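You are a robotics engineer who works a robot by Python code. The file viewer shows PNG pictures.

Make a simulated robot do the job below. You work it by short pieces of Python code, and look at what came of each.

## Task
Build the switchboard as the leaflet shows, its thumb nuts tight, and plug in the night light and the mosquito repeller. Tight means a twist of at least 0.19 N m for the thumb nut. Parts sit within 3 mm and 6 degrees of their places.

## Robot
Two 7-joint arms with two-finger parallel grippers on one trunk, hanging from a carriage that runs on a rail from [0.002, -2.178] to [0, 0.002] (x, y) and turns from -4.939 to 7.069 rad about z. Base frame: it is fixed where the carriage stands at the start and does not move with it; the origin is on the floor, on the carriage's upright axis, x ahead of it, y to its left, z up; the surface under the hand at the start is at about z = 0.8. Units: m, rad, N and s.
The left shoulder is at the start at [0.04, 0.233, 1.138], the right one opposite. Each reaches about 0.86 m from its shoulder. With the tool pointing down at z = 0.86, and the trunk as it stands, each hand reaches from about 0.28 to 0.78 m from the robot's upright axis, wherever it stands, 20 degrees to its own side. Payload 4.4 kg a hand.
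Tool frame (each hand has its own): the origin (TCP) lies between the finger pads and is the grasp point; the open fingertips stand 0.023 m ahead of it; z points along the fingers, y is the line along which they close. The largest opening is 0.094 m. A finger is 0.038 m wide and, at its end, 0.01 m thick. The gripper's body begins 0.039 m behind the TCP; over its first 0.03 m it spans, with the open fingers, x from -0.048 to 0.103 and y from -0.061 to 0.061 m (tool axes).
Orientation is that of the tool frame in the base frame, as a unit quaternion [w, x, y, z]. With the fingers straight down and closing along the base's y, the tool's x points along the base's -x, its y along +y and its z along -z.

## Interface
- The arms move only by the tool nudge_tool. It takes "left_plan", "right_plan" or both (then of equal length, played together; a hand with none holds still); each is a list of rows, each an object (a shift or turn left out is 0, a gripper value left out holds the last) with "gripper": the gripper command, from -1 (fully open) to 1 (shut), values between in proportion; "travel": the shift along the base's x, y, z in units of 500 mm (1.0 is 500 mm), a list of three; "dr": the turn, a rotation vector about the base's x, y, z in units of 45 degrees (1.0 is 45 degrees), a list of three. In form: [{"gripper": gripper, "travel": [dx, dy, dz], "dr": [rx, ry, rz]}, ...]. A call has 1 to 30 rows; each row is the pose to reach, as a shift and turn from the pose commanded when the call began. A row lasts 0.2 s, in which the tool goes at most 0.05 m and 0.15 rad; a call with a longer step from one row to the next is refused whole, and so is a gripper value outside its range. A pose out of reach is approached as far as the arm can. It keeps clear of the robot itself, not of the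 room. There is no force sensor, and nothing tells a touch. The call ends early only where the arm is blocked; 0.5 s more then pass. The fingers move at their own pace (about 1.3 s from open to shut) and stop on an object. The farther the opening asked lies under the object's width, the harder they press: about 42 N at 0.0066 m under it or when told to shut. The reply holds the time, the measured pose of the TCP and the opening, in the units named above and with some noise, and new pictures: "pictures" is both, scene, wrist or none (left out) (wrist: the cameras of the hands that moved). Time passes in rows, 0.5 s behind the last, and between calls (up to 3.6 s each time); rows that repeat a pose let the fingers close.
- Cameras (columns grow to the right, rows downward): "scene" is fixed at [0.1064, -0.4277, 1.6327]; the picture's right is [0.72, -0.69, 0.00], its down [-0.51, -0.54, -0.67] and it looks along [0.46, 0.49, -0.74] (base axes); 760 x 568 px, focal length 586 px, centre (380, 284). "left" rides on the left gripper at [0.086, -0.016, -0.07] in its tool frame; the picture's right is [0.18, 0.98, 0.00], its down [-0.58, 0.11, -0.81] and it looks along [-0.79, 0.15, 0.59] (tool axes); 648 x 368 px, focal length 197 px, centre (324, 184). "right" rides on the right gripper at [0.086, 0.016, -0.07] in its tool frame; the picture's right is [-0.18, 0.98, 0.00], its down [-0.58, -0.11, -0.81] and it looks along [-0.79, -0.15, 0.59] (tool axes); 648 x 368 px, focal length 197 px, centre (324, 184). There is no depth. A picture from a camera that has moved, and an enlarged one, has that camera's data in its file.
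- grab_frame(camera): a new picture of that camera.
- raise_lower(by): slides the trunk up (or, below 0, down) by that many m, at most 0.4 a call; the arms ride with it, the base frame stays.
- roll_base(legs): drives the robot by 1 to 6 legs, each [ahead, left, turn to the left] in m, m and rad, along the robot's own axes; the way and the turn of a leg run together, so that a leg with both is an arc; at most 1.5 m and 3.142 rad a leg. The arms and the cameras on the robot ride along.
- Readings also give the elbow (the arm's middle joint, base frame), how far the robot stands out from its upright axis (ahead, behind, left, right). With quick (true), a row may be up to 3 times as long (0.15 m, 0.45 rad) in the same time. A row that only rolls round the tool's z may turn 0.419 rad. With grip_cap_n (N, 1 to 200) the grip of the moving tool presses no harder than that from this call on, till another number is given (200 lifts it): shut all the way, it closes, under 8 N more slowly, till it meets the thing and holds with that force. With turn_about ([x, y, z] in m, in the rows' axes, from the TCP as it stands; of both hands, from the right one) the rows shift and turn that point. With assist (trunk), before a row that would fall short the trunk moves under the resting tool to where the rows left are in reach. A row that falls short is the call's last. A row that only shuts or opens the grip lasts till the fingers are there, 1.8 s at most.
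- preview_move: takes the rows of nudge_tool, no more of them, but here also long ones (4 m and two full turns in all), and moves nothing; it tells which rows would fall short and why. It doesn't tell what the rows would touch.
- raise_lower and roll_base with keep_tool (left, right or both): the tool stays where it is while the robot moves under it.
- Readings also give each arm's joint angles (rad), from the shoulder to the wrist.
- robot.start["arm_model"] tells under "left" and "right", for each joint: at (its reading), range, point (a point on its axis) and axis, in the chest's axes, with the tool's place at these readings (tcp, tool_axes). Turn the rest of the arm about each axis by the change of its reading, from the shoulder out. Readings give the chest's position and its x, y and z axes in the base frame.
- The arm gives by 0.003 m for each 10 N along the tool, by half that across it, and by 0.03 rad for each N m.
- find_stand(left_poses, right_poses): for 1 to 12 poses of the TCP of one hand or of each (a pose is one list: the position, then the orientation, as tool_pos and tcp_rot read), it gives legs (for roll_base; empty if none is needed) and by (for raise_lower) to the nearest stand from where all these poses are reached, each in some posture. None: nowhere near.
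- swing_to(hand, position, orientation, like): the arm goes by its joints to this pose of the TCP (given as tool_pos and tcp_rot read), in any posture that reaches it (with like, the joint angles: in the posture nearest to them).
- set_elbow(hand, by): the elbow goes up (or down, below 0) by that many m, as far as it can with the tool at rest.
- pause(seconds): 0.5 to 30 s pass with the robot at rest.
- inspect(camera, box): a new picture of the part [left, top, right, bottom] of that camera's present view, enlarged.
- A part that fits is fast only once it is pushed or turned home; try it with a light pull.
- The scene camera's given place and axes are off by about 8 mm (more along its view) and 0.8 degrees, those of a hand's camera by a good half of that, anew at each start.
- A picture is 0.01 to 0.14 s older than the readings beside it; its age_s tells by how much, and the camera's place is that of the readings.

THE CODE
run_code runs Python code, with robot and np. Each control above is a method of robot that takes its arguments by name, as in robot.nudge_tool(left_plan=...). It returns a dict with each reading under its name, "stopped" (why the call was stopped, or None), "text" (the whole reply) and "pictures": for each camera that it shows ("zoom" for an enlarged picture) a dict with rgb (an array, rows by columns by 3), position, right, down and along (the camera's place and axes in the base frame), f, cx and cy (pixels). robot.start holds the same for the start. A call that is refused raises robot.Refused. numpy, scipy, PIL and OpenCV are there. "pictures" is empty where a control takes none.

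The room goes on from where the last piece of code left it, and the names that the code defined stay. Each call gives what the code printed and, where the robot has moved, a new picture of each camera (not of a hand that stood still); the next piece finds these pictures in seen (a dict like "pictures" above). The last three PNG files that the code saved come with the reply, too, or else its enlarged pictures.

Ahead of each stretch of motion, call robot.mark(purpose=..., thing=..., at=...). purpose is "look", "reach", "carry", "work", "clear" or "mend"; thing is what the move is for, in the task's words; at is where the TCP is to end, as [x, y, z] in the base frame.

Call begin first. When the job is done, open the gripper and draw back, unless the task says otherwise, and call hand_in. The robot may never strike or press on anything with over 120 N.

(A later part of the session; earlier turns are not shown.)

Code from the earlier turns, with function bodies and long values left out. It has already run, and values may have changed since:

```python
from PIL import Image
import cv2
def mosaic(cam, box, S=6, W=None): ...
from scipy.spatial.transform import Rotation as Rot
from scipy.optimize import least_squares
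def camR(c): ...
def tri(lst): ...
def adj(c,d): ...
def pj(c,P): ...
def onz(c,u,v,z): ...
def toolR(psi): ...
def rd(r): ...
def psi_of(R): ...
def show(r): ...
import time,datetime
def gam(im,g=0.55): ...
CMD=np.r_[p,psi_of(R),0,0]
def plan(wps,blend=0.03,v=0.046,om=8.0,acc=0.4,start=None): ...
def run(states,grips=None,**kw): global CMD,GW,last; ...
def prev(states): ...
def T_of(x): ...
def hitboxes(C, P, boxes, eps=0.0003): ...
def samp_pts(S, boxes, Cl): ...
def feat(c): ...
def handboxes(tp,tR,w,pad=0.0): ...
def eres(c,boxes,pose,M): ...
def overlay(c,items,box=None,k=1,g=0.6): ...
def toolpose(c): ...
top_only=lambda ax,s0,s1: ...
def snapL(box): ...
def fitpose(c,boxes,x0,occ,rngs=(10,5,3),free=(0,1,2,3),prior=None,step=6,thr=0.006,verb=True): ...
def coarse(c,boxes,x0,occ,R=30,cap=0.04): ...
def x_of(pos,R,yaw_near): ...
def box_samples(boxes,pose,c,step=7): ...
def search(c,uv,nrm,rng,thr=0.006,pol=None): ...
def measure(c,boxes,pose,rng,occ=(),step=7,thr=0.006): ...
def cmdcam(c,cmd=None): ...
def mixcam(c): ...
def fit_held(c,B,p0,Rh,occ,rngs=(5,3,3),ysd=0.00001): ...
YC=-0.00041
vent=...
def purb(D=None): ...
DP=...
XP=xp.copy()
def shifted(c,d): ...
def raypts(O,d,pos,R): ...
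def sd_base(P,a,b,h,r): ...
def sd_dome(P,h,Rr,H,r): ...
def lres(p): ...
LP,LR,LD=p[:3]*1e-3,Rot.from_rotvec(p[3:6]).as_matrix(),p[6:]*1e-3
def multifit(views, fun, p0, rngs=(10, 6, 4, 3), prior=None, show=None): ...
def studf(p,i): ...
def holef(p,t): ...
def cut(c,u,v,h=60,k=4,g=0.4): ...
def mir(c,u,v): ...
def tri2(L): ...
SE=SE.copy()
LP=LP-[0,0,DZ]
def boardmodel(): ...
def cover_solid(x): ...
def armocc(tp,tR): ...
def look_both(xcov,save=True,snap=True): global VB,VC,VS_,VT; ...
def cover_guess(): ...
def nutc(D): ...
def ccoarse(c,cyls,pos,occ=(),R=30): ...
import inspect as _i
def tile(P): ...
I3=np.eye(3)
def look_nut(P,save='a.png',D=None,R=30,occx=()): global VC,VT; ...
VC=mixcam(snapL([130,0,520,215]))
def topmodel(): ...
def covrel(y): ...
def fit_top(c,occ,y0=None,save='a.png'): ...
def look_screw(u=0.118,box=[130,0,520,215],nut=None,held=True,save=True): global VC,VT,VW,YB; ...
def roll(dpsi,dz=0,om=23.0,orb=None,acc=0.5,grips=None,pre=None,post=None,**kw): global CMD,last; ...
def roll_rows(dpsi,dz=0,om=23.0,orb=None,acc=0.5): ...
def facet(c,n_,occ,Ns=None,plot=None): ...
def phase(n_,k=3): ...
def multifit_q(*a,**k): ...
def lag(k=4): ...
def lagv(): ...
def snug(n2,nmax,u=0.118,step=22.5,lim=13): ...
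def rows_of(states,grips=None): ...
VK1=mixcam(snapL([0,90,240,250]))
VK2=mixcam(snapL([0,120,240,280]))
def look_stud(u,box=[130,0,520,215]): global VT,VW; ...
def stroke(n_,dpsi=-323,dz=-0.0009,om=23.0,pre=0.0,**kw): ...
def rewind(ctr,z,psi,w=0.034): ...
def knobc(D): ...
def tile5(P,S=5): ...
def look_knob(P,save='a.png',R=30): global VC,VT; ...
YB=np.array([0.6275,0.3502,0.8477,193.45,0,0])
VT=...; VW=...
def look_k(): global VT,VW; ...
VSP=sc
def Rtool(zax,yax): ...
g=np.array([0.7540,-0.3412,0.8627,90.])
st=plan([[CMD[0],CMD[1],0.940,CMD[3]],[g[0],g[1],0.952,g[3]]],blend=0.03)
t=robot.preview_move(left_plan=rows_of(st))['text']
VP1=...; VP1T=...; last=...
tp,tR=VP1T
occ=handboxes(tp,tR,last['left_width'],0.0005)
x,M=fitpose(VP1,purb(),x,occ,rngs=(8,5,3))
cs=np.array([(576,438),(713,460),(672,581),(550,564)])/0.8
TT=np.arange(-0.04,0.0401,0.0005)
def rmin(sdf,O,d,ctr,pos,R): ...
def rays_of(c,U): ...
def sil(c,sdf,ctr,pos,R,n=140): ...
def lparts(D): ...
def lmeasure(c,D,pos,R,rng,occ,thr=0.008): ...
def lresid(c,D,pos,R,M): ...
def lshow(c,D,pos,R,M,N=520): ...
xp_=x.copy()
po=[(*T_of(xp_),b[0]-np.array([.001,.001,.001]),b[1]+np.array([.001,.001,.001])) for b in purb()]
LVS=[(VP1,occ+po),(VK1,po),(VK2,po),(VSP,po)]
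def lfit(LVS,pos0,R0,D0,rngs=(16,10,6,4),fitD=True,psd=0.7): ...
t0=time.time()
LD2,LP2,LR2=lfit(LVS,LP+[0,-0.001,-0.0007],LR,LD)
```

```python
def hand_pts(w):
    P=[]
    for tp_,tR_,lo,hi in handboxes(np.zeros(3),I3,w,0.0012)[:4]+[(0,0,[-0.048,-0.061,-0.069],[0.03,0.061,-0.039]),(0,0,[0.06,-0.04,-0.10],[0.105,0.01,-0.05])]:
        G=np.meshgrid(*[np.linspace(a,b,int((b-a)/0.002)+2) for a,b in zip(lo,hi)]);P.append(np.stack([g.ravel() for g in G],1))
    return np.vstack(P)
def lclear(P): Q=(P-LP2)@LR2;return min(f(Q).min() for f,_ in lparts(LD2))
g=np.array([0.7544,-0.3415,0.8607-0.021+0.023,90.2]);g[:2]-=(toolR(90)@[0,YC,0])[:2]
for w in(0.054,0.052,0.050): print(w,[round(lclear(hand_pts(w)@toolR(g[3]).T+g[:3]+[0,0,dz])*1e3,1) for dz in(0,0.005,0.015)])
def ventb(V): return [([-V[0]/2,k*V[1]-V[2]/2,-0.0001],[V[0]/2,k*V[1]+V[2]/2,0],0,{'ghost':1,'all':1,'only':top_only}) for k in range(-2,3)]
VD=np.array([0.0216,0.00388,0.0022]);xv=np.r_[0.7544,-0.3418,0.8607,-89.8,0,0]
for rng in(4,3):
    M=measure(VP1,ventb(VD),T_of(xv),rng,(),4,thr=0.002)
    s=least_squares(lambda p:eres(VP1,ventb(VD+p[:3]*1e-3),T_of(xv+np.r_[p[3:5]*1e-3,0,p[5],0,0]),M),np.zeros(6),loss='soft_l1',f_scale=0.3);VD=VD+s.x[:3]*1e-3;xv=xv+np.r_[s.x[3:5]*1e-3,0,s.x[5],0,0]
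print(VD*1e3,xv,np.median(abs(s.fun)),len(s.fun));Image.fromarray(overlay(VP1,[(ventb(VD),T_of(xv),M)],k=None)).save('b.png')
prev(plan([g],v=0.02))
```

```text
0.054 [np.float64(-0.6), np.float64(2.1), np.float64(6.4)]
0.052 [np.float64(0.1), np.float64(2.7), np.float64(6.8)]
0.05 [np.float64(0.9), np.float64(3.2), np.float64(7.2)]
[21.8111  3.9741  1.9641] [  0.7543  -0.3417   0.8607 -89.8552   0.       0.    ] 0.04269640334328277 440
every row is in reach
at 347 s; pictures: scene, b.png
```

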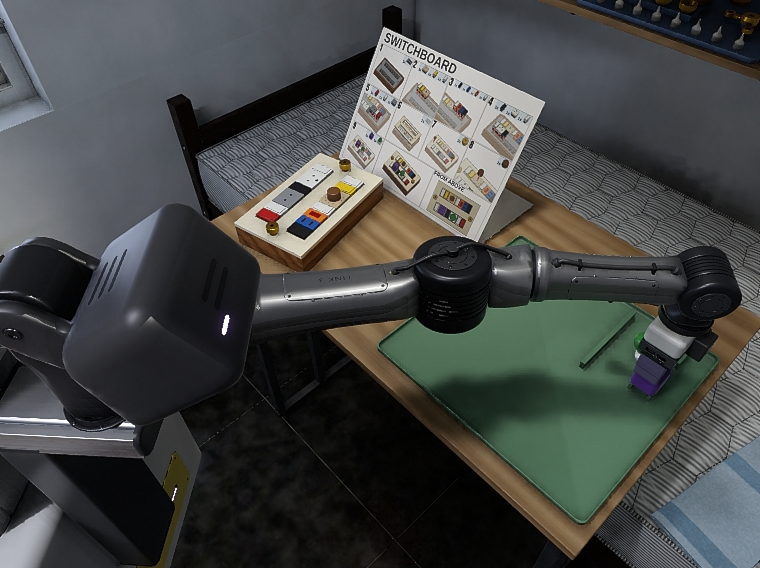

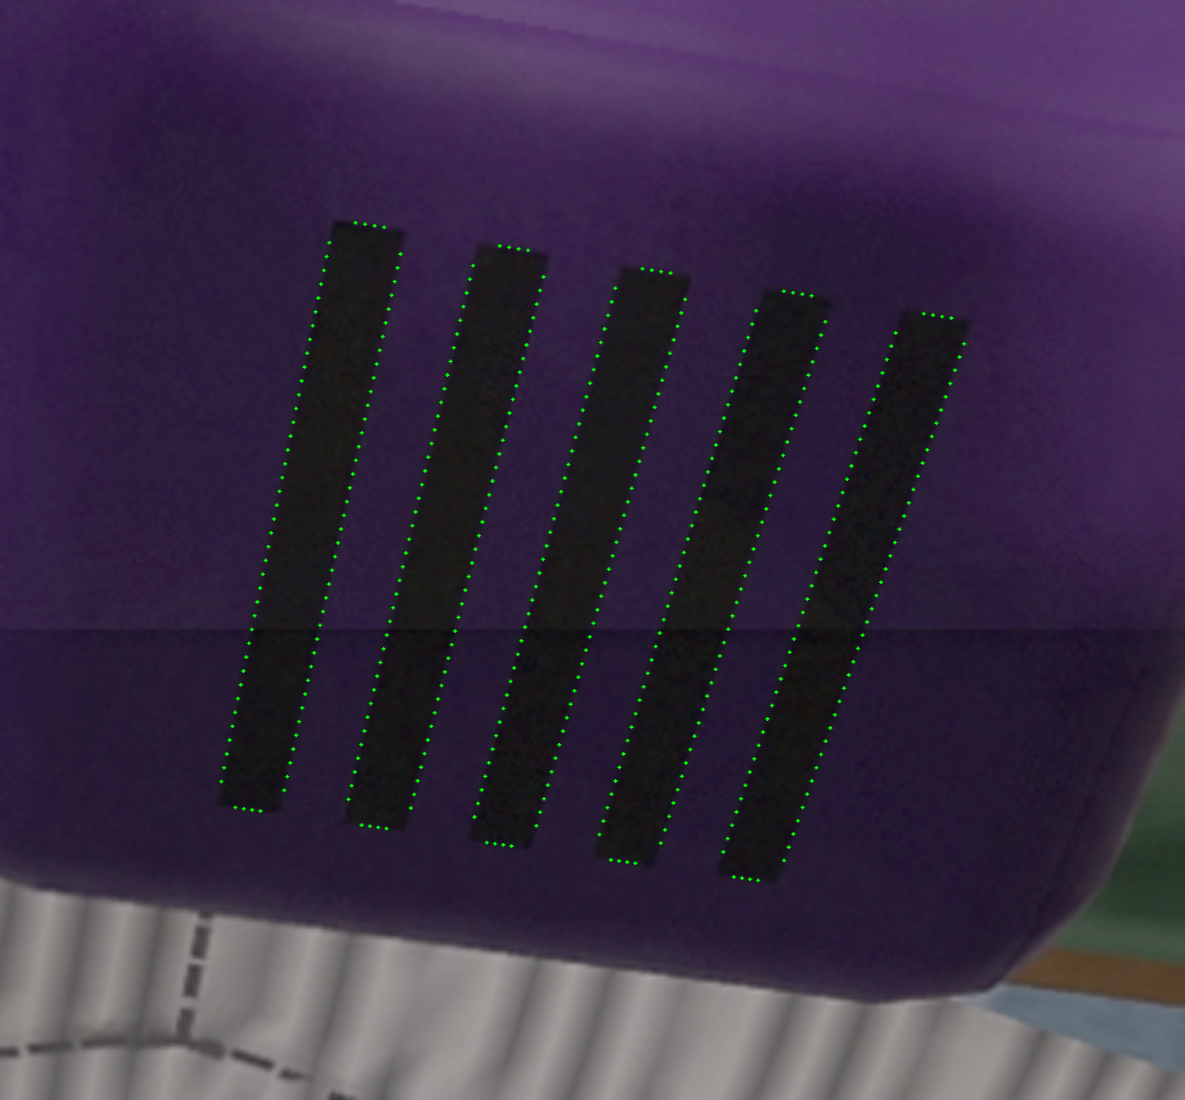

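```python
VD=np.array([0.022,0.004,0.002]);DP=np.array([0.044,0.044,0.042,0.0094]) if False else DP
g=np.array([0.7545,-0.3447,0.860-0.019+0.023,90.15])
cl=lclear(hand_pts(0.051)@toolR(g[3]).T+g[:3]);print('clearance (padded model)',cl*1e3)
st=plan([g],v=0.015);t=robot.preview_move(left_plan=rows_of(st))['text'];print(t)
def look_pur(x0,save='a.png',free=(0,1,2,3),R=25):
    global VC,VT
    VC=mixcam(snapL([270,85,400,215]));VT=toolpose(VC);tp,tR=VT;occ=handboxes(tp,tR,last['left_width'],-0.0005)
    c=tile(np.array(x0[:3]));x=coarse(c,ventb(VD),np.array(x0,float),occ,R=R);x,M=fitpose(c,ventb(VD),x,occ,rngs=(5,3,3),step=4,thr=0.002,free=free)
    xb,Mb=fitpose(VC,purb(),x,occ,rngs=(8,5,3))
    print('vent',x,'in tool',(x[:3]-tp)@tR*1e3,'yaw rel %.2f'%((x[3]-psi_of(tR)+90)%180-90),'| body in tool',(xb[:3]-tp)@tR*1e3)
    if save: Image.fromarray(overlay(VC,[(purb(),T_of(xb),Mb)],k=None)).save(save);Image.fromarray(overlay(c,[(ventb(VD),T_of(x),M)],k=2)).save('b.png')
    return x
if cl>0.0015 and t.startswith('every'):
    robot.mark(purpose='reach',thing='mosquito repeller',at=[float(a) for a in g[:3]])
    run(st,{0:0.051})
    x1=look_pur(np.r_[0.7544,-0.3424,0.860,-89.85,0,0])
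```

```text
clearance (padded model) 1.5946815903760203
every row is in reach
rows 5 t 347.9 stop None pos [ 0.7541 -0.3439  0.8644] err mm [-0.4  0.8  0.4] rot mrad [-1.4 -1.4 -2.6] w 0.0507 q [1.491, 0.295, -1.396, 0.297, 1.407, -1.539, -0.761] cz 1.0647
  fit n=449 med 0.12 inl 1.00 sd [0.02 0.08 0.07 0.06]
  fit n=325 med 0.32 inl 0.81 sd [0.01 0.03 0.03 0.07]
vent [  0.7553  -0.3428   0.8609 -89.965    0.       0.    ] in tool [1.9434 0.8404 3.1384] yaw rel 0.04 | body in tool [2.4976 0.8234 2.3169]
at 348 s; pictures: scene, left, a.png, b.png
```

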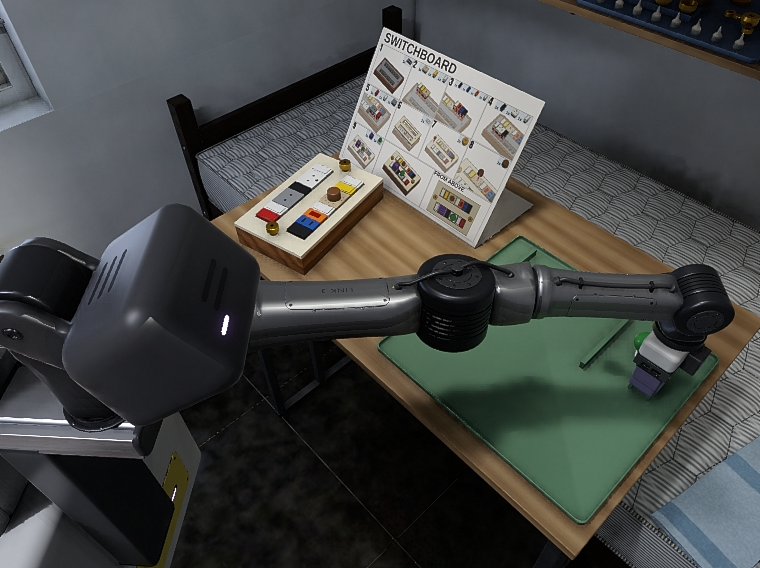

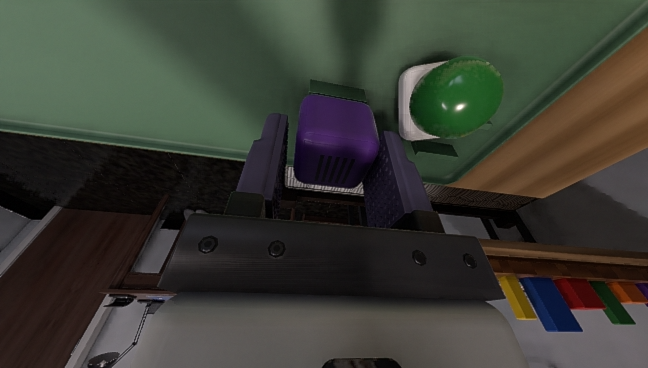

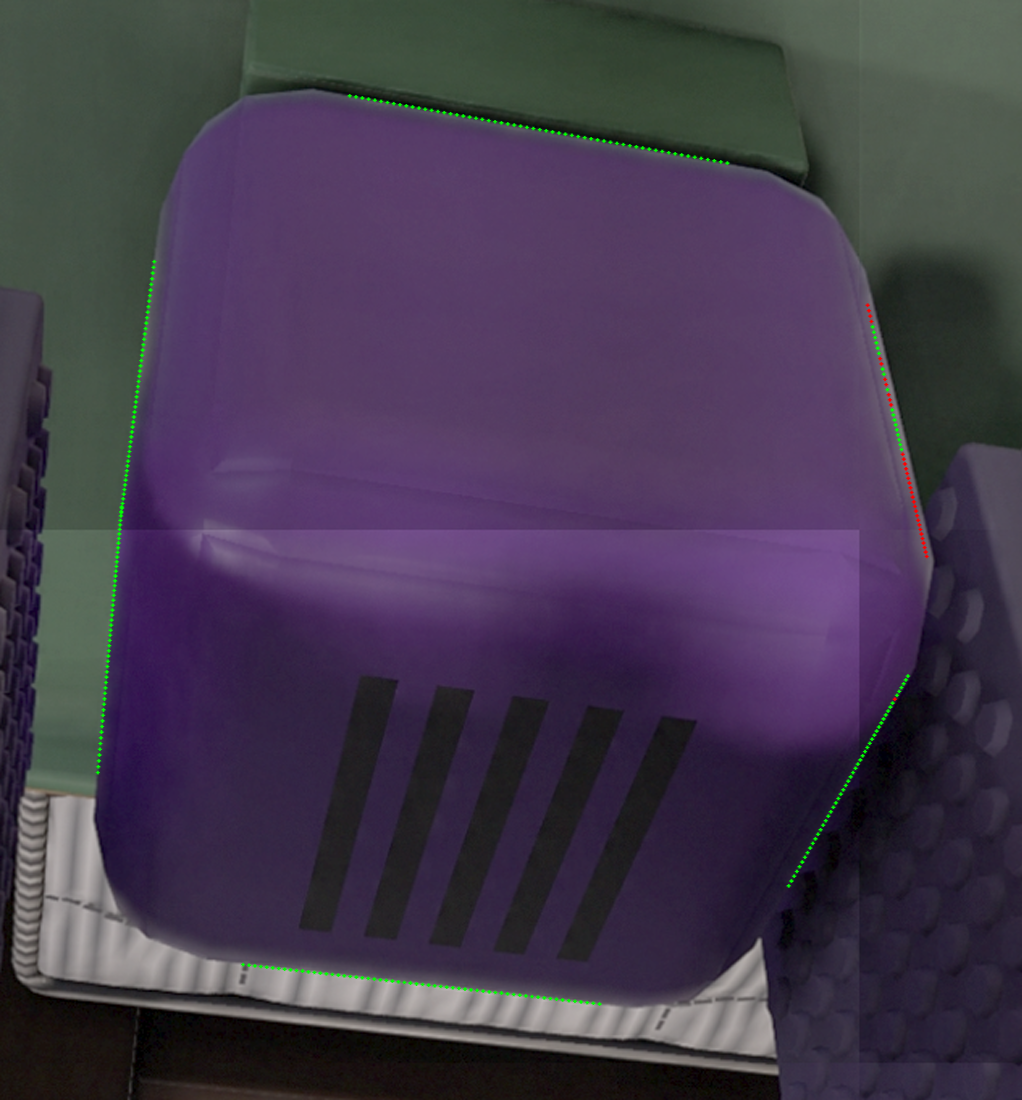

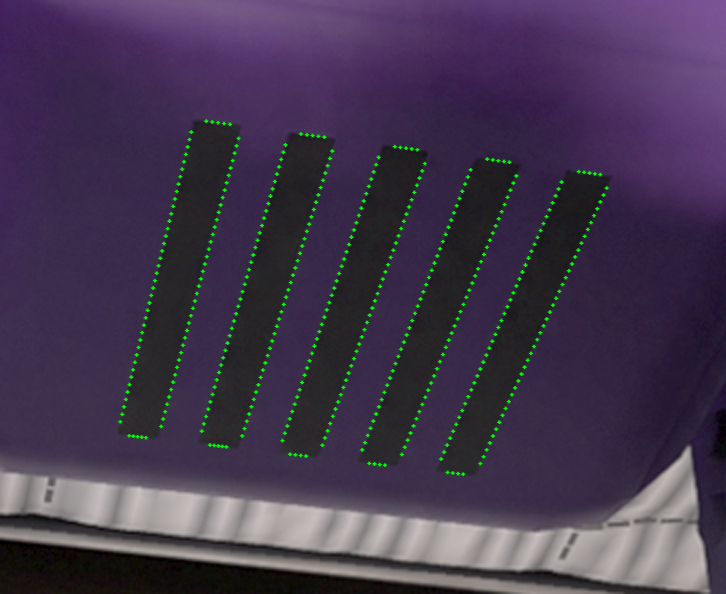

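```python
run([CMD.copy()],{0:0.0})
x2=look_pur(x1);tp,tR=VT;PH=(x2[:3]-tp)@tR;VP2=VC
x2b=look_pur(x2,save=None,free=range(6),R=6)
```

```text
rows 1 t 349.0 stop None pos [ 0.7541 -0.3438  0.8644] err mm [-0.4  0.9  0.4] rot mrad [-1.4 -1.4 -2.6] w 0.0432 q [1.491, 0.295, -1.396, 0.297, 1.407, -1.539, -0.761] cz 1.0639
  fit n=450 med 0.12 inl 1.00 sd [0.02 0.07 0.06 0.05]
  fit n=320 med 0.26 inl 0.72 sd [0.01 0.02 0.03 0.07]
vent [  0.7541  -0.3429   0.8612 -89.9933   0.       0.    ] in tool [ 1.8309 -0.4201  2.8402] yaw rel 0.01 | body in tool [ 2.3107 -0.1234  2.1117]
  fit n=449 med 0.10 inl 1.00 sd [0.02 0.1  0.09 0.06 0.12 0.19]
  fit n=320 med 0.26 inl 0.76 sd [0.01 0.02 0.03 0.08]
vent [  0.7541  -0.3429   0.8612 -89.9652   0.0856  -0.0479] in tool [ 1.8421 -0.4183  2.8389] yaw rel 0.04 | body in tool [ 2.2721 -0.1306  2.1098]
at 349 s; pictures: scene, left, a.png, b.png
```

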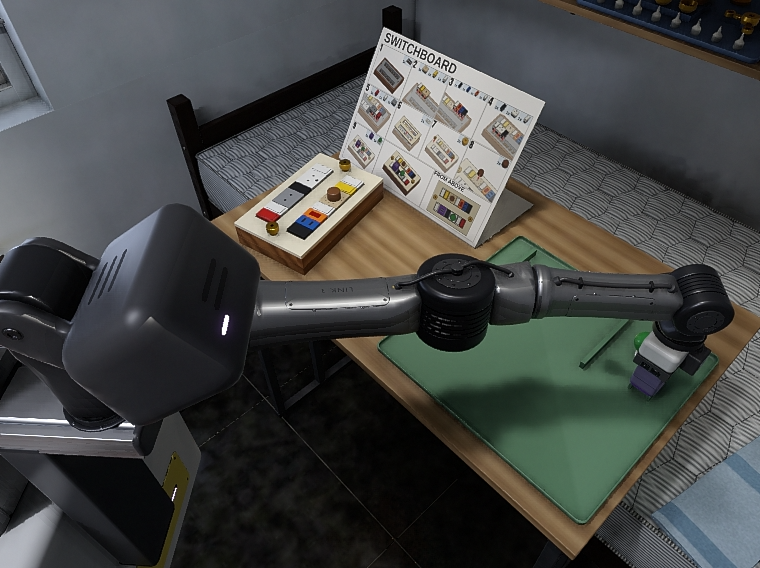

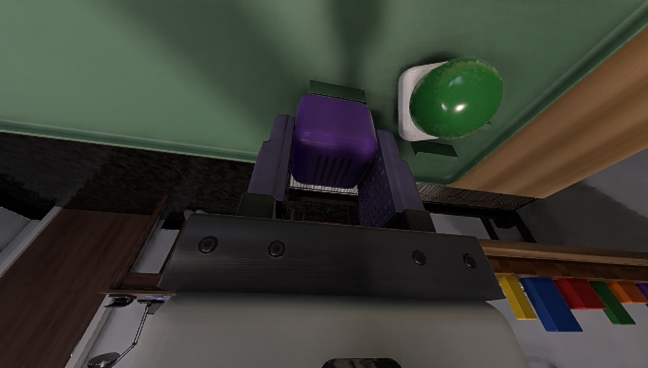

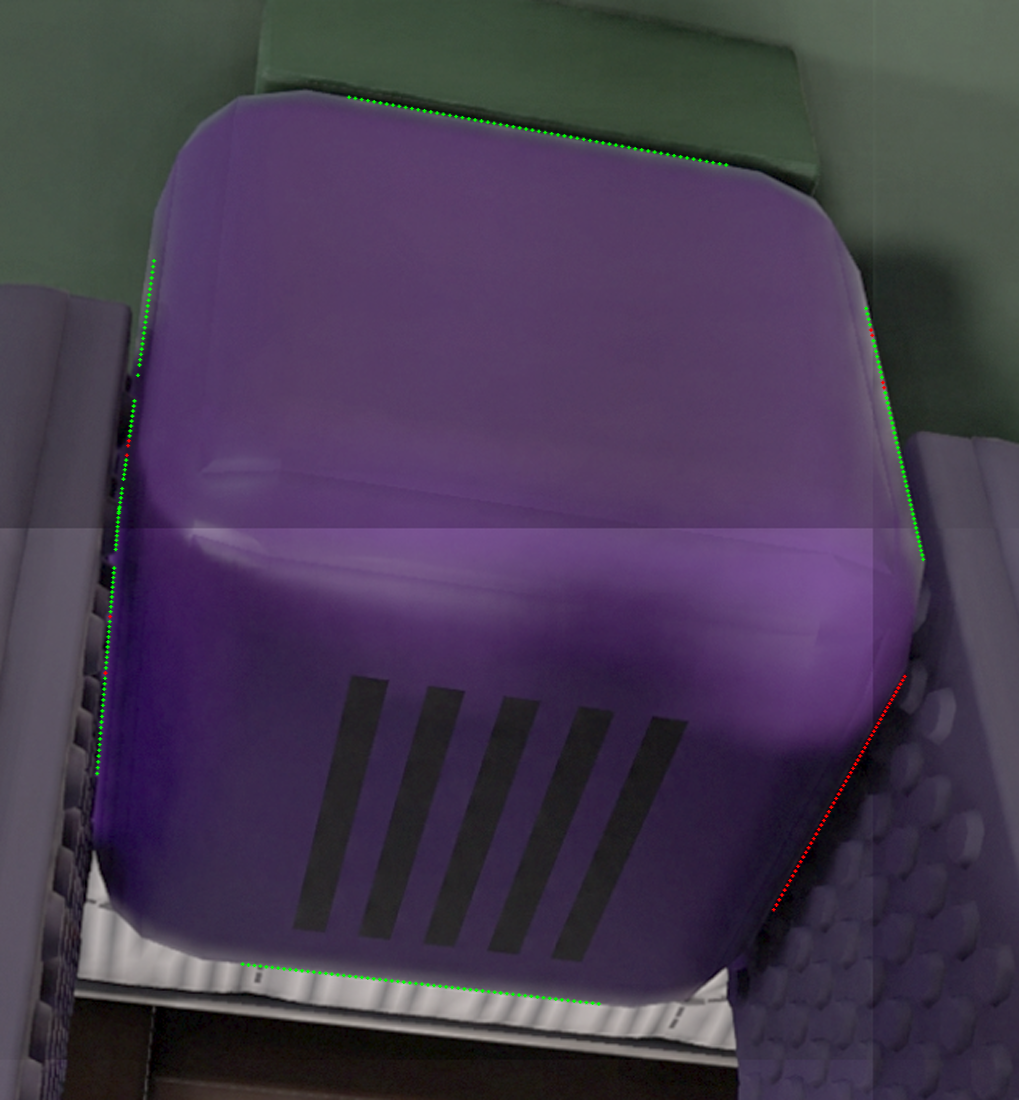

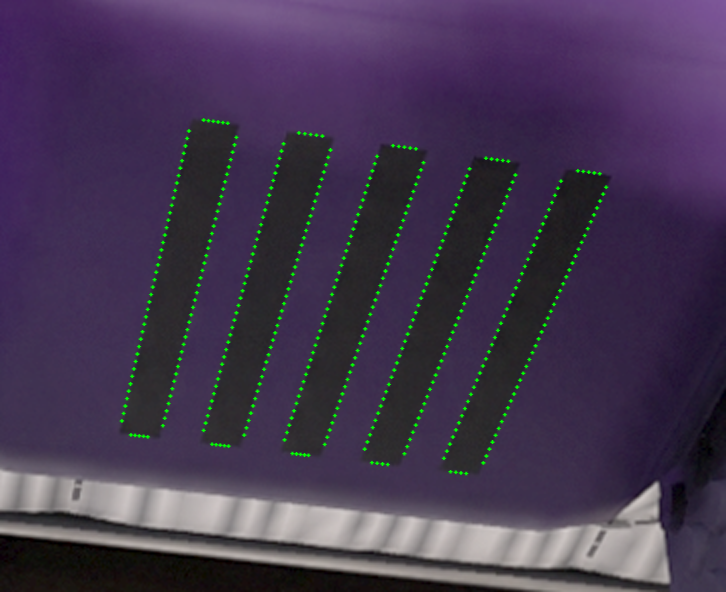

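```python
PH=np.array([0.00185,-0.00042,0.00285]);pb,Rb=T_of(YB);WS=pb+Rb@[-0.0502,-0.0399,0.014];ps=193.5;tg=WS-toolR(ps)@np.r_[PH[:2],0]
st=plan([[CMD[0],CMD[1],0.955,CMD[3]],[tg[0],tg[1],0.955,ps],[tg[0],tg[1],0.932,ps]],blend=[0.04,0.03],om=8.4)
t=robot.preview_move(left_plan=rows_of(st))['text'];print(t);print(np.round(np.array(st)[:5,:4],3))
def look_sock(uv0,held_box,box=[100,0,560,215]):
    global VW,VT
    VW=mixcam(snapL(box));VT=toolpose(VW);tp,tR=VT;y0=YB.copy();dz=rd(last)[0][2]-CMD[2];y0[2]-=dz if abs(dz)>0.0015 else 0
    occ=handboxes(tp,tR,last['left_width'],0.0005)+[(tp,tR,*held_box)]+extra_occ(y0)
    y=fit_top(VW,occ,y0=y0);pb,Rb=T_of(y);s_=pb+Rb@[*uv0,0.014];print('box',y,'socket in tool',np.round((s_-tp)@tR*1e3,2),'yaw rel %.2f'%((y[3]-psi_of(tR)+45)%90-45));return y,s_
PLUGGED=[]
def extra_occ(y):
    pb,Rb=T_of(y);return [(pb,Rb,[-0.040,0.025,0.014],[-0.010,0.055,0.033])]+[(pb,Rb,[s*0.118-0.013,-0.013,0.008],[s*0.118+0.013,0.013,0.029]) for s in(-1,1)]+[(pb,Rb,a,b) for a,b in PLUGGED]
PBX=([-0.021,-0.023,0.002],[0.024,0.023,0.047])
if t.startswith('every'):
    robot.mark(purpose='carry',thing='mosquito repeller',at=[float(tg[0]),float(tg[1]),0.908])
    run(st)
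    tp,tR=toolpose(cmdcam(VC));x3=look_pur(np.r_[tp+tR@PH,ps,0,0],save=None,free=range(6),R=8)
    y_,s_=look_sock((-0.0502,-0.0399),PBX)
    ch=tile(s_+toolR(ps)@[0.012,0,0]);Image.fromarray(cv2.resize(gam(ch['rgb']),None,fx=2,fy=2,interpolation=cv2.INTER_CUBIC)).save('b.png')
    sc=mosaic('scene',[270,120,370,220]);Image.fromarray(cv2.resize(gam(sc['rgb'],0.6),None,fx=1.8,fy=1.8,interpolation=cv2.INTER_CUBIC)).save('c.png')
```

```text
every row is in reach
[[  0.754  -0.345   0.873  90.15 ]
 [  0.754  -0.345   0.9    90.15 ]
 [  0.754  -0.337   0.942  91.165]
 [  0.749  -0.296   0.955  96.915]
 [  0.744  -0.251   0.955 103.195]]
rows 21 t 353.7 stop None pos [0.6678 0.4022 0.9311] err mm [-0.9  0.7 -0.9] rot mrad [ 2.   0.2 -1.1] w 0.0432 q [1.424, 2.075, -1.44, 1.431, 1.639, -1.585, 0.408] cz 1.0598
  fit n=449 med 0.17 inl 1.00 sd [0.09 0.04 0.08 0.06 0.18 0.1 ]
  fit n=307 med 0.44 inl 0.72 sd [0.02 0.02 0.03 0.08]
vent [  0.6672   0.4007   0.9292 193.4536   0.0324   0.2745] in tool [ 1.7023 -0.4144  2.8362] yaw rel 0.03 | body in tool [ 2.0018 -0.227   2.213 ]
  scores [(584, [0.6283, 0.3493, 0.8491, 193.1694]), (584, [0.6283, 0.3493, 0.8491, 193.1672]), (583, [0.6283, 0.3493, 0.8492, 193.171])]
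box [  0.6283   0.3493   0.8491 193.1694  -0.044    0.0055] socket in tool [ 1.11 -1.95 68.89] yaw rel -0.25
at 354 s; pictures: scene, left, a.png, b.png, c.png
```

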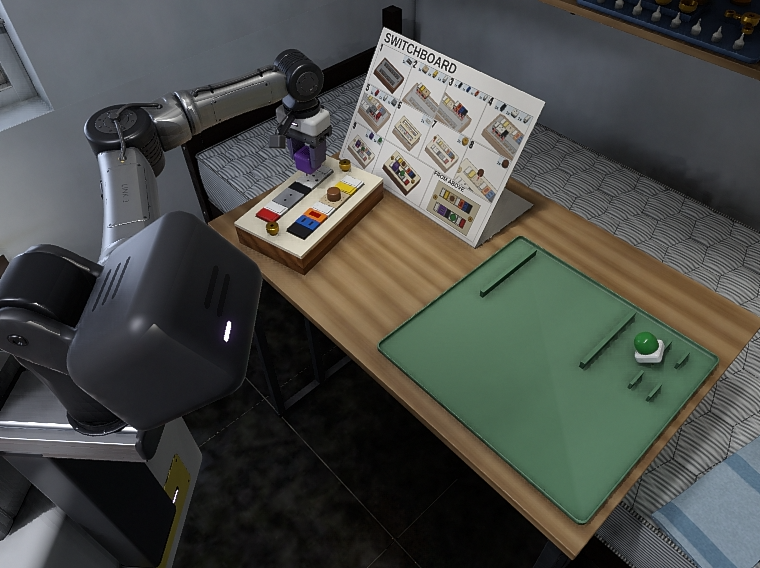

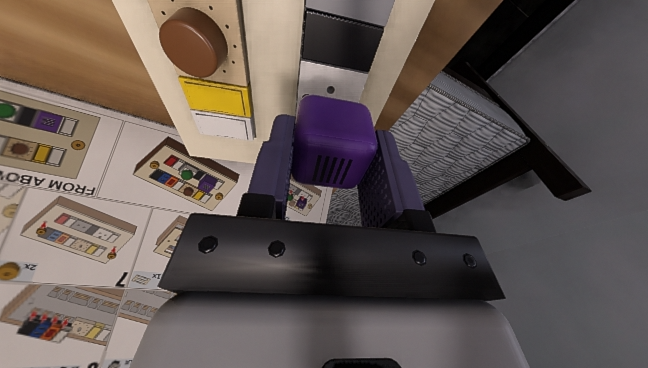

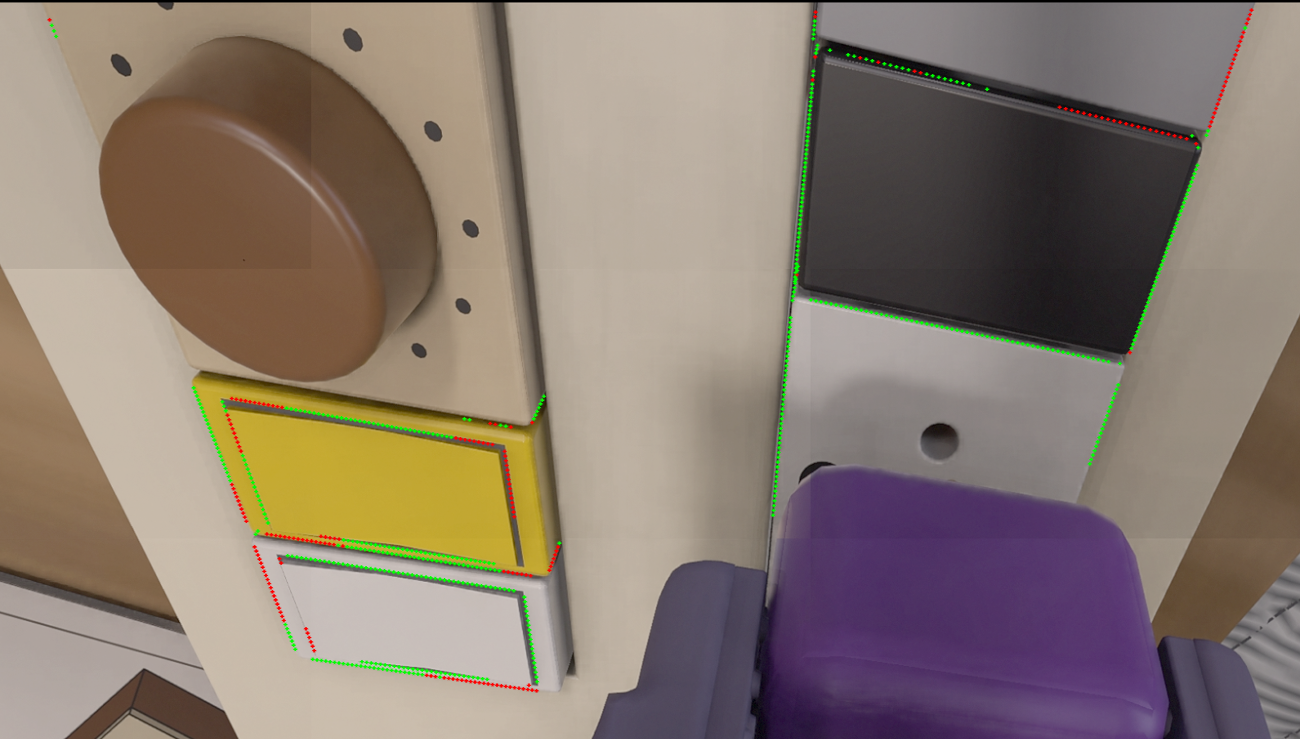

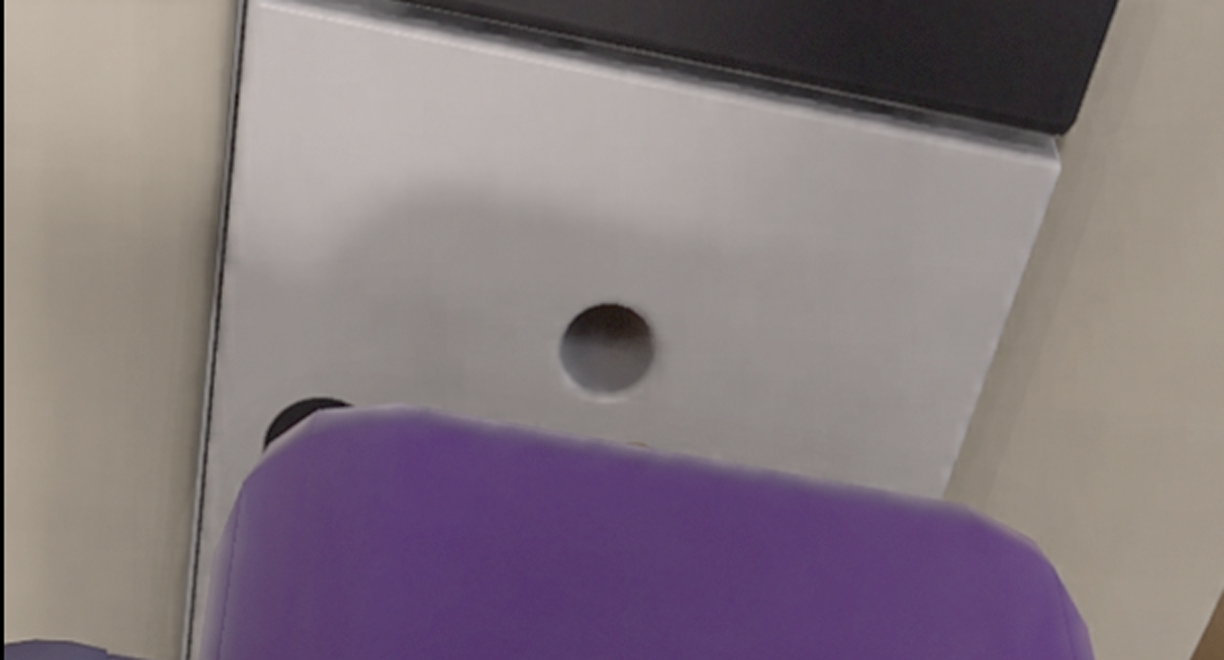

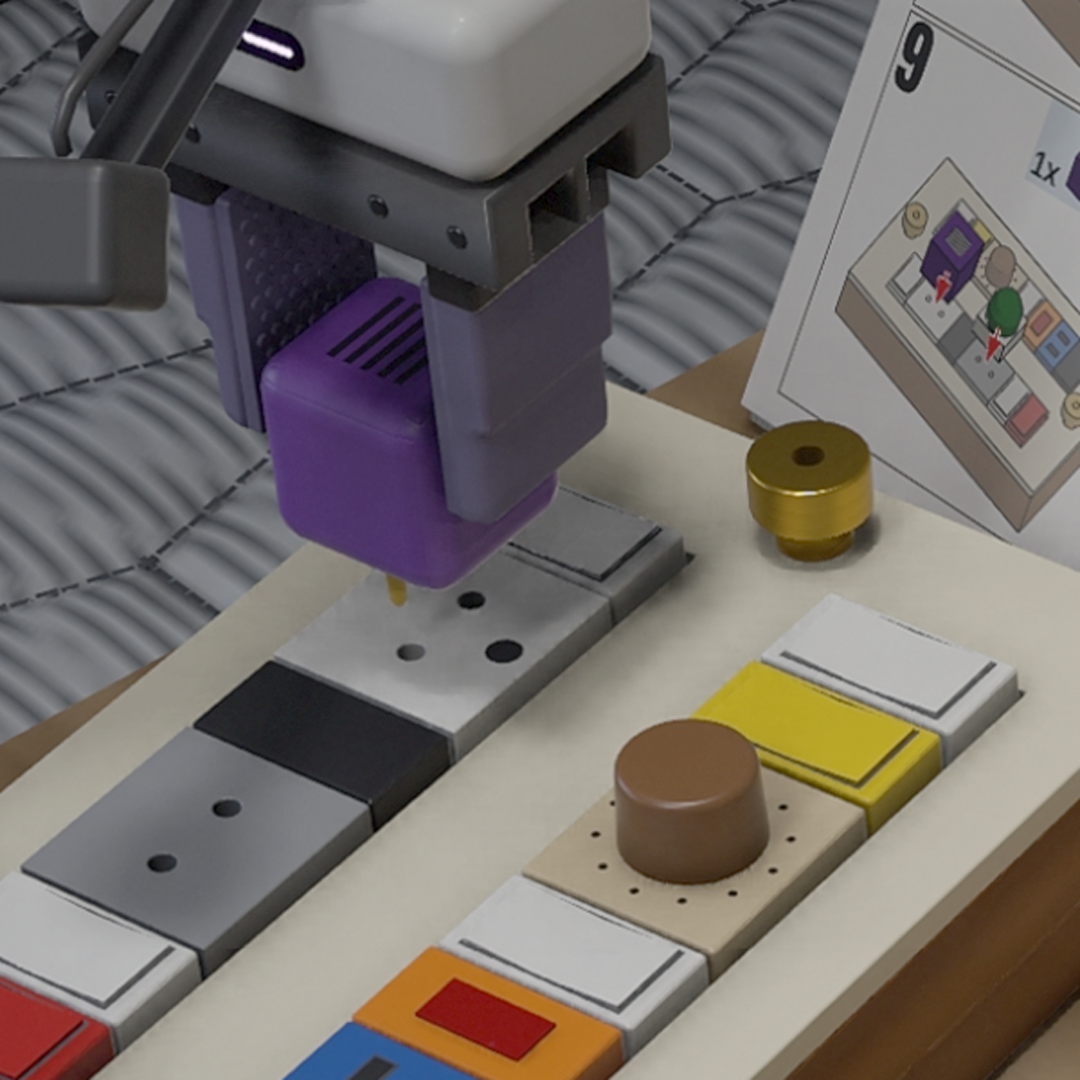

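```python
tp,tR=VT;zt_=y_[2]+0.014
ph=multifit([(ch,(),0)],lambda p,t:([(p[2]*1e-3,0,0,0,'h')],(np.r_[p[:2]*1e-3,zt_],I3)),np.r_[onz(ch,607/2,350/2,zt_)[:2]*1e3,2.7],rngs=(5,3,3),show='a.png')
H1=np.r_[ph[:2]*1e-3,zt_];print('front hole in tool',(H1-tp)@tR*1e3,'pin by vent',(x3[:3]-tp)@tR*1e3+[9.5,0,0])
s2=adj(sc,SE);d=H1-onz(s2,411/1.8,651/1.8,zt_);s2=shifted(s2,d);print('scene shift',d*1e3,'rear hole in tool',(onz(s2,471/1.8,600/1.8,zt_)-tp)@tR*1e3)
T_=tri([(s2,398.5/1.8,600/1.8),(ch,638/2,462/2)]);print('pin tip tri in tool',(T_-tp)@tR*1e3)
for z in(56,57,58,59,60): print(z,(onz(s2,398.5/1.8,602/1.8,tp[2]-z*1e-3)-tp)@tR*1e3,(onz(ch,638/2,460/2,tp[2]-z*1e-3)-tp)@tR*1e3)
Image.fromarray(cv2.resize(gam(sc['rgb'][290:380,190:290],0.6),None,fx=9,fy=9,interpolation=cv2.INTER_CUBIC)).save('b.png')
Image.fromarray(cv2.resize(gam(ch['rgb'][140:260,260:380],0.6),None,fx=8,fy=8,interpolation=cv2.INTER_CUBIC)).save('c.png')
```

```text
n 72 med 0.14 p [657.87 397.24   2.72]
front hole in tool [11.63   -1.8201 68.84  ] pin by vent [11.2023 -0.4144  2.8362]
scene shift [ 1.9459 -0.7142  0.    ] rear hole in tool [-7.2147 -1.8149 68.8562]
pin tip tri in tool [11.6503 -0.3043 57.2212]
56 [13.2444 -1.8093 55.9841] [12.5346 -0.4953 55.9881]
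57 [12.2837 -0.9058 56.9873] [11.9656 -0.3426 56.989 ]
58 [11.3229 -0.0023 57.9905] [11.3966 -0.1899 57.9899]
59 [10.3621  0.9012 58.9937] [10.8276 -0.0372 58.9908]
60 [ 9.4013  1.8046 59.9969] [10.2586  0.1155 59.9917]
at 354 s; pictures: a.png, b.png, c.png
```

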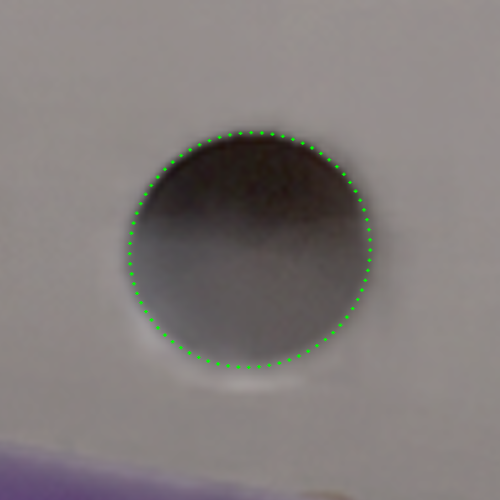

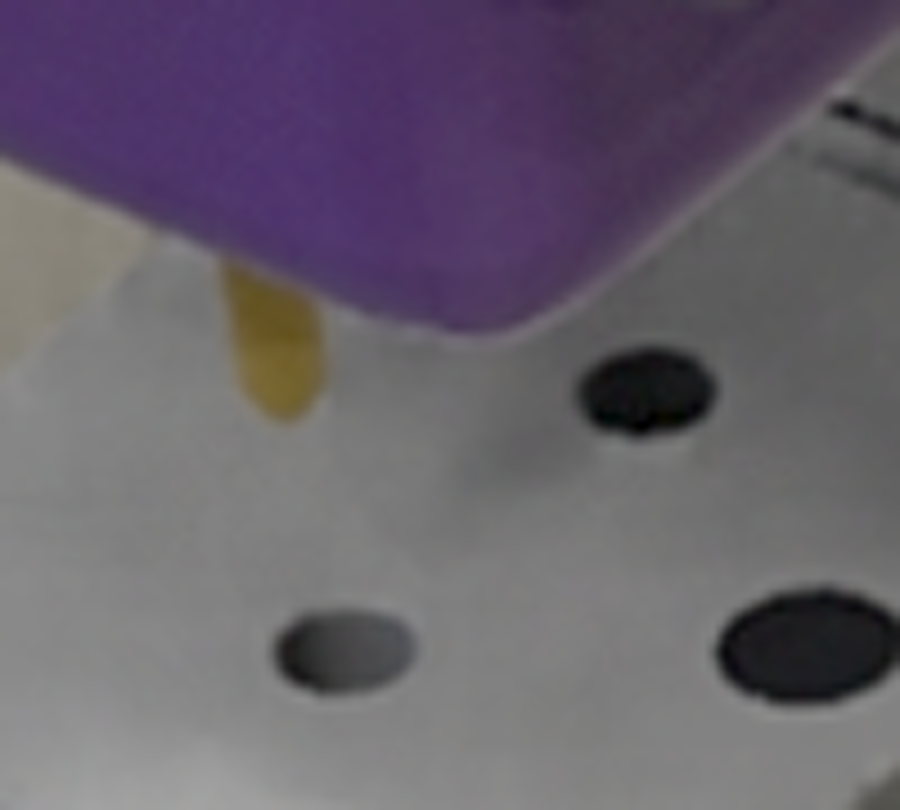

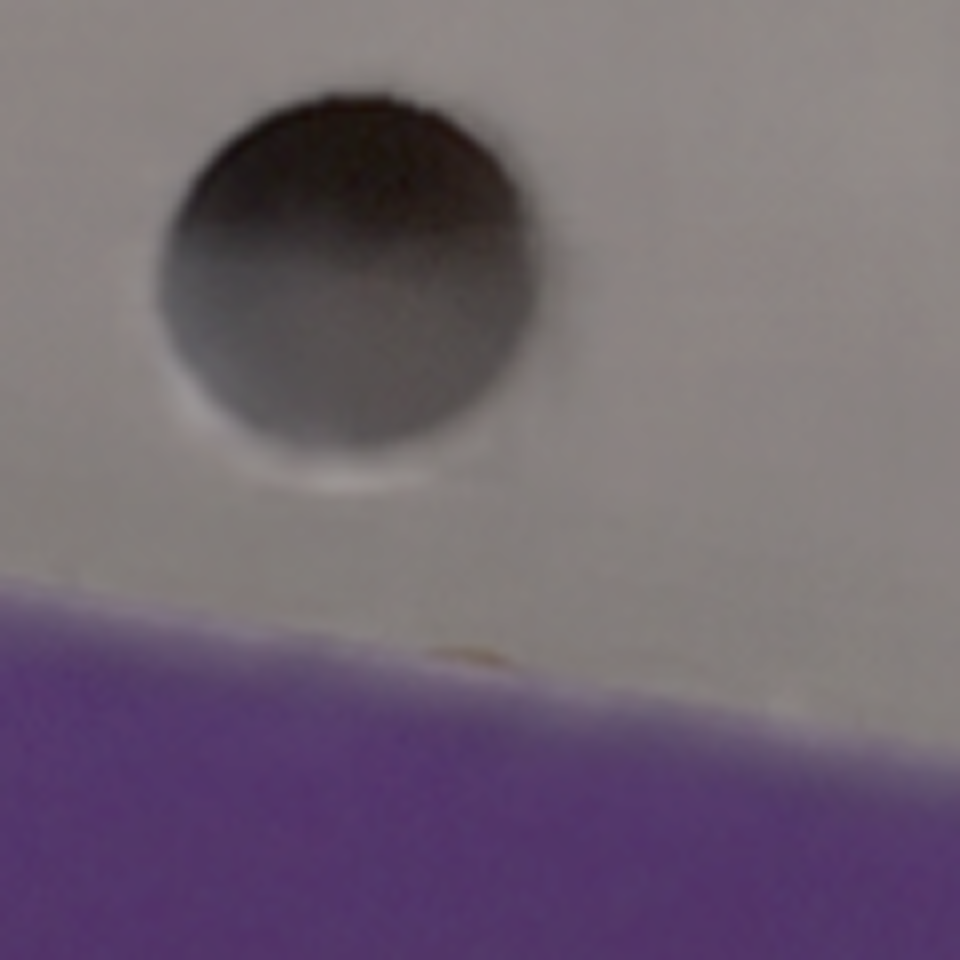

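```python
d=tR@[0.0001,-0.00145,0];z0=CMD[2];g=np.r_[CMD[:2]+d[:2],z0-0.0145,193.4]
robot.mark(purpose='carry',thing='mosquito repeller',at=[float(g[0]),float(g[1]),float(z0-0.0225)])
run(plan([[g[0],g[1],z0-0.006,g[3]],g],v=0.006,blend=0.002))
tp,tR=toolpose(cmdcam(VC));x4=look_pur(np.r_[tp+tR@PH,ps,0,0],save=None,free=range(6),R=8)
y_,s_=look_sock((-0.0502,-0.0399),PBX)
sc=mosaic('scene',[280,135,350,205]);Image.fromarray(cv2.resize(gam(sc['rgb'],0.6),None,fx=2.4,fy=2.4,interpolation=cv2.INTER_CUBIC)).save('c.png')
```

```text
rows 5 t 355.0 stop None pos [0.6689 0.4005 0.9174] err mm [-0.1  0.4 -0.1] rot mrad [ 2.   0.2 -1.3] w 0.0432 q [1.429, 2.073, -1.478, 1.438, 1.641, -1.55, 0.414] cz 1.0598
  fit n=449 med 0.16 inl 1.00 sd [0.09 0.05 0.09 0.06 0.18 0.11]
  fit n=314 med 0.39 inl 0.72 sd [0.03 0.02 0.03 0.09]
vent [  0.6674   0.3993   0.9147 193.3422   0.0314   0.2405] in tool [ 1.6995 -0.4136  2.8362] yaw rel 0.02 | body in tool [ 2.0661 -0.2341  2.1792]
  scores [(598, [0.6283, 0.3496, 0.8479, 193.4584]), (551, [0.6285, 0.3497, 0.8479, 193.1729]), (548, [0.6285, 0.3499, 0.8478, 193.1826])]
box [  0.6283   0.3496   0.8479 193.4584  -0.0548  -0.0012] socket in tool [ 1.18  0.1  55.69] yaw rel 0.14
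at 355 s; pictures: scene, left, a.png, c.png
```

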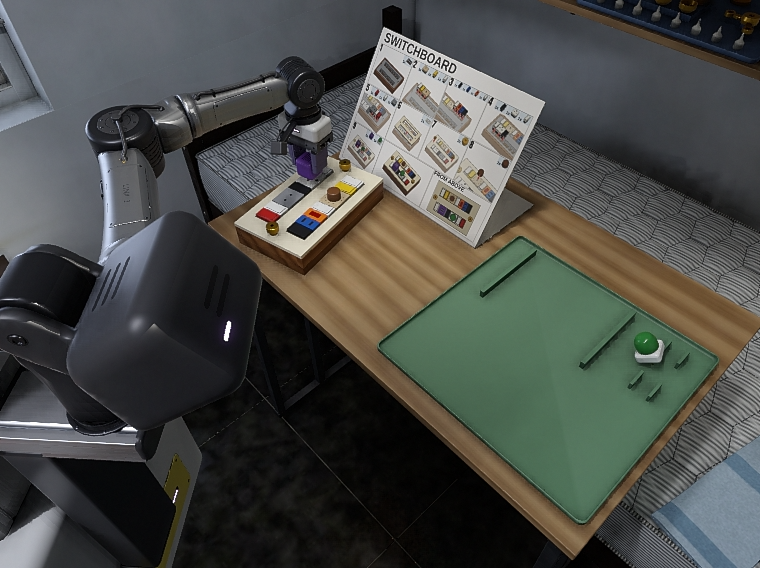

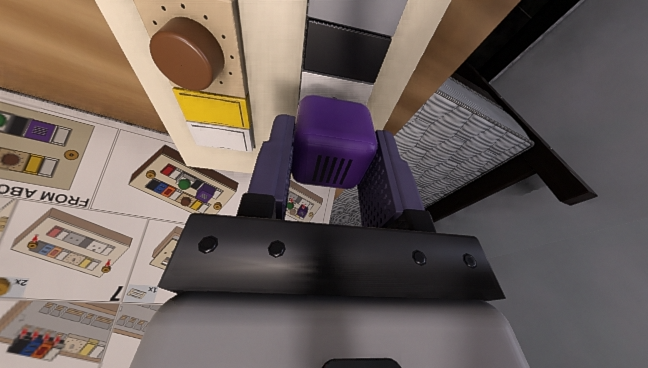

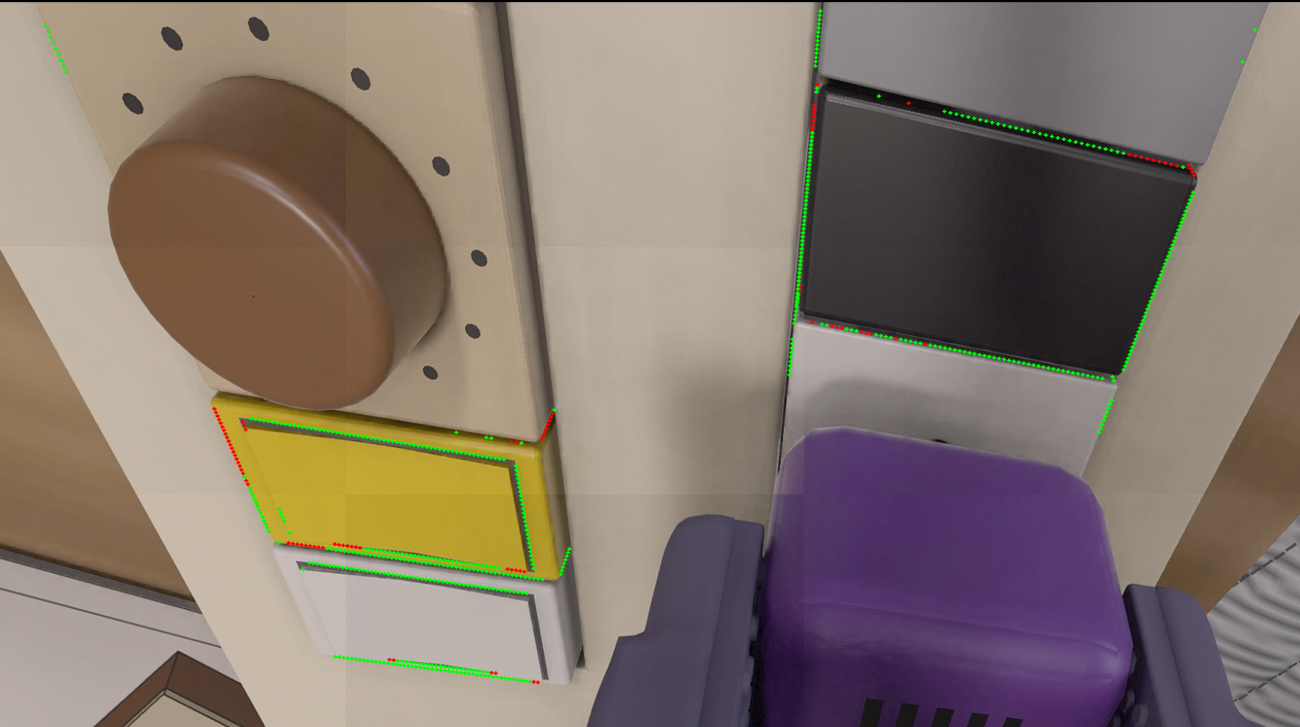

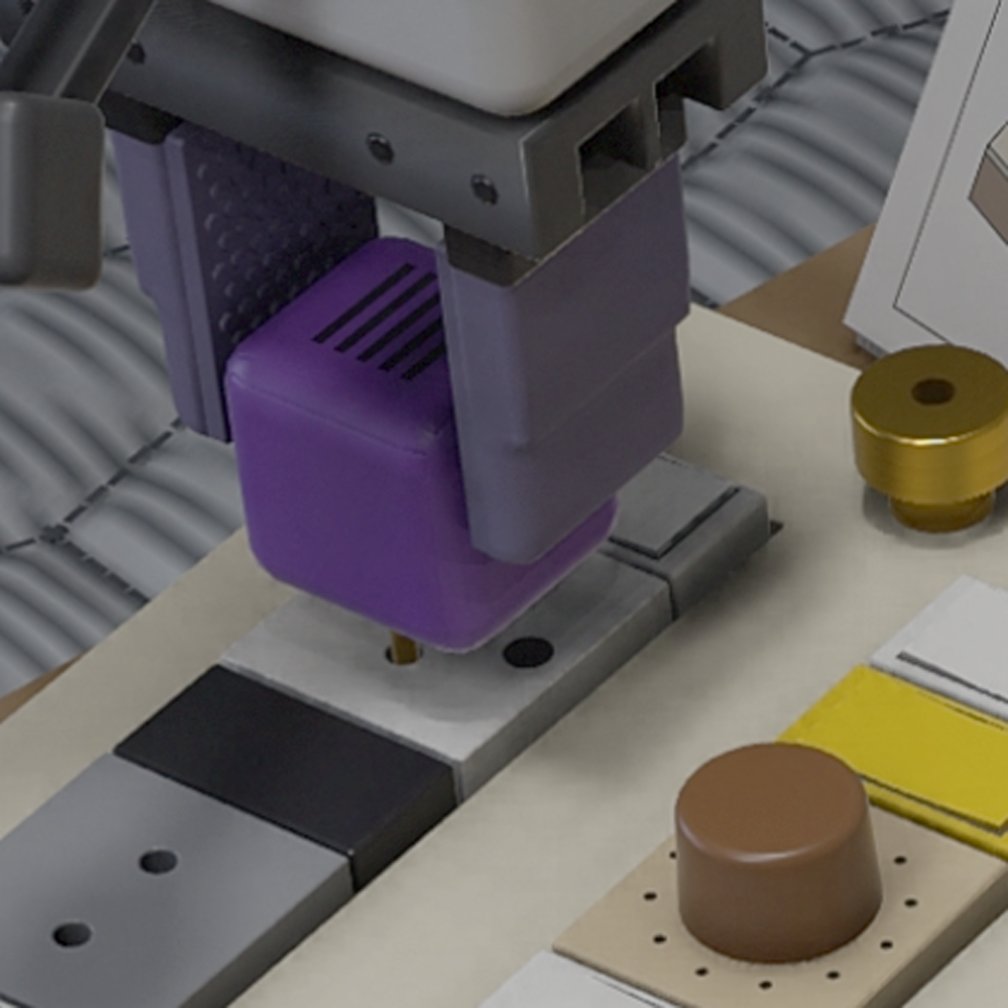

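```python
robot.mark(purpose='work',thing='mosquito repeller',at=[float(CMD[0]),float(CMD[1]),float(CMD[2]-0.0097)])
run(plan([[CMD[0],CMD[1],CMD[2]-0.0142,CMD[3]]],v=0.005))
tp,tR=toolpose(cmdcam(VC));x4=look_pur(np.r_[tp+tR@PH,ps,0,0],save=None,free=range(6),R=14)
y_,s_=look_sock((-0.0502,-0.0399),PBX);print('top above socket %.2f'%((x4[2]-s_[2])*1e3))
sc=mosaic('scene',[280,135,350,205]);Image.fromarray(cv2.resize(gam(sc['rgb'],0.6),None,fx=2.4,fy=2.4,interpolation=cv2.INTER_CUBIC)).save('c.png')
```

```text
rows 6 t 356.4 stop None pos [0.6693 0.4027 0.9085] err mm [0.3 2.6 5.2] rot mrad [ 0.   0.  -1.3] w 0.0432 q [1.433, 2.073, -1.51, 1.44, 1.644, -1.52, 0.412] cz 1.0605
  fit n=449 med 0.15 inl 1.00 sd [0.09 0.04 0.08 0.06 0.18 0.11]
  fit n=318 med 0.18 inl 0.72 sd [0.02 0.02 0.03 0.08]
vent [  0.6674   0.3993   0.9005 193.4364  -0.1331   0.2707] in tool [ 1.6964 -0.4121  2.8382] yaw rel 0.03 | body in tool [ 2.0627 -0.246   2.1698]
  scores [(567, [0.6282, 0.3489, 0.8442, 193.2604]), (542, [0.6284, 0.3491, 0.8439, 193.2705]), (526, [0.6289, 0.3492, 0.8431, 193.5249])]
box [  0.6282   0.3489   0.8442 193.2604  -0.0022   0.053 ] socket in tool [ 1.2  -0.56 45.09] yaw rel -0.15
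top above socket 42.25
at 356 s; pictures: scene, left, a.png, c.png
```

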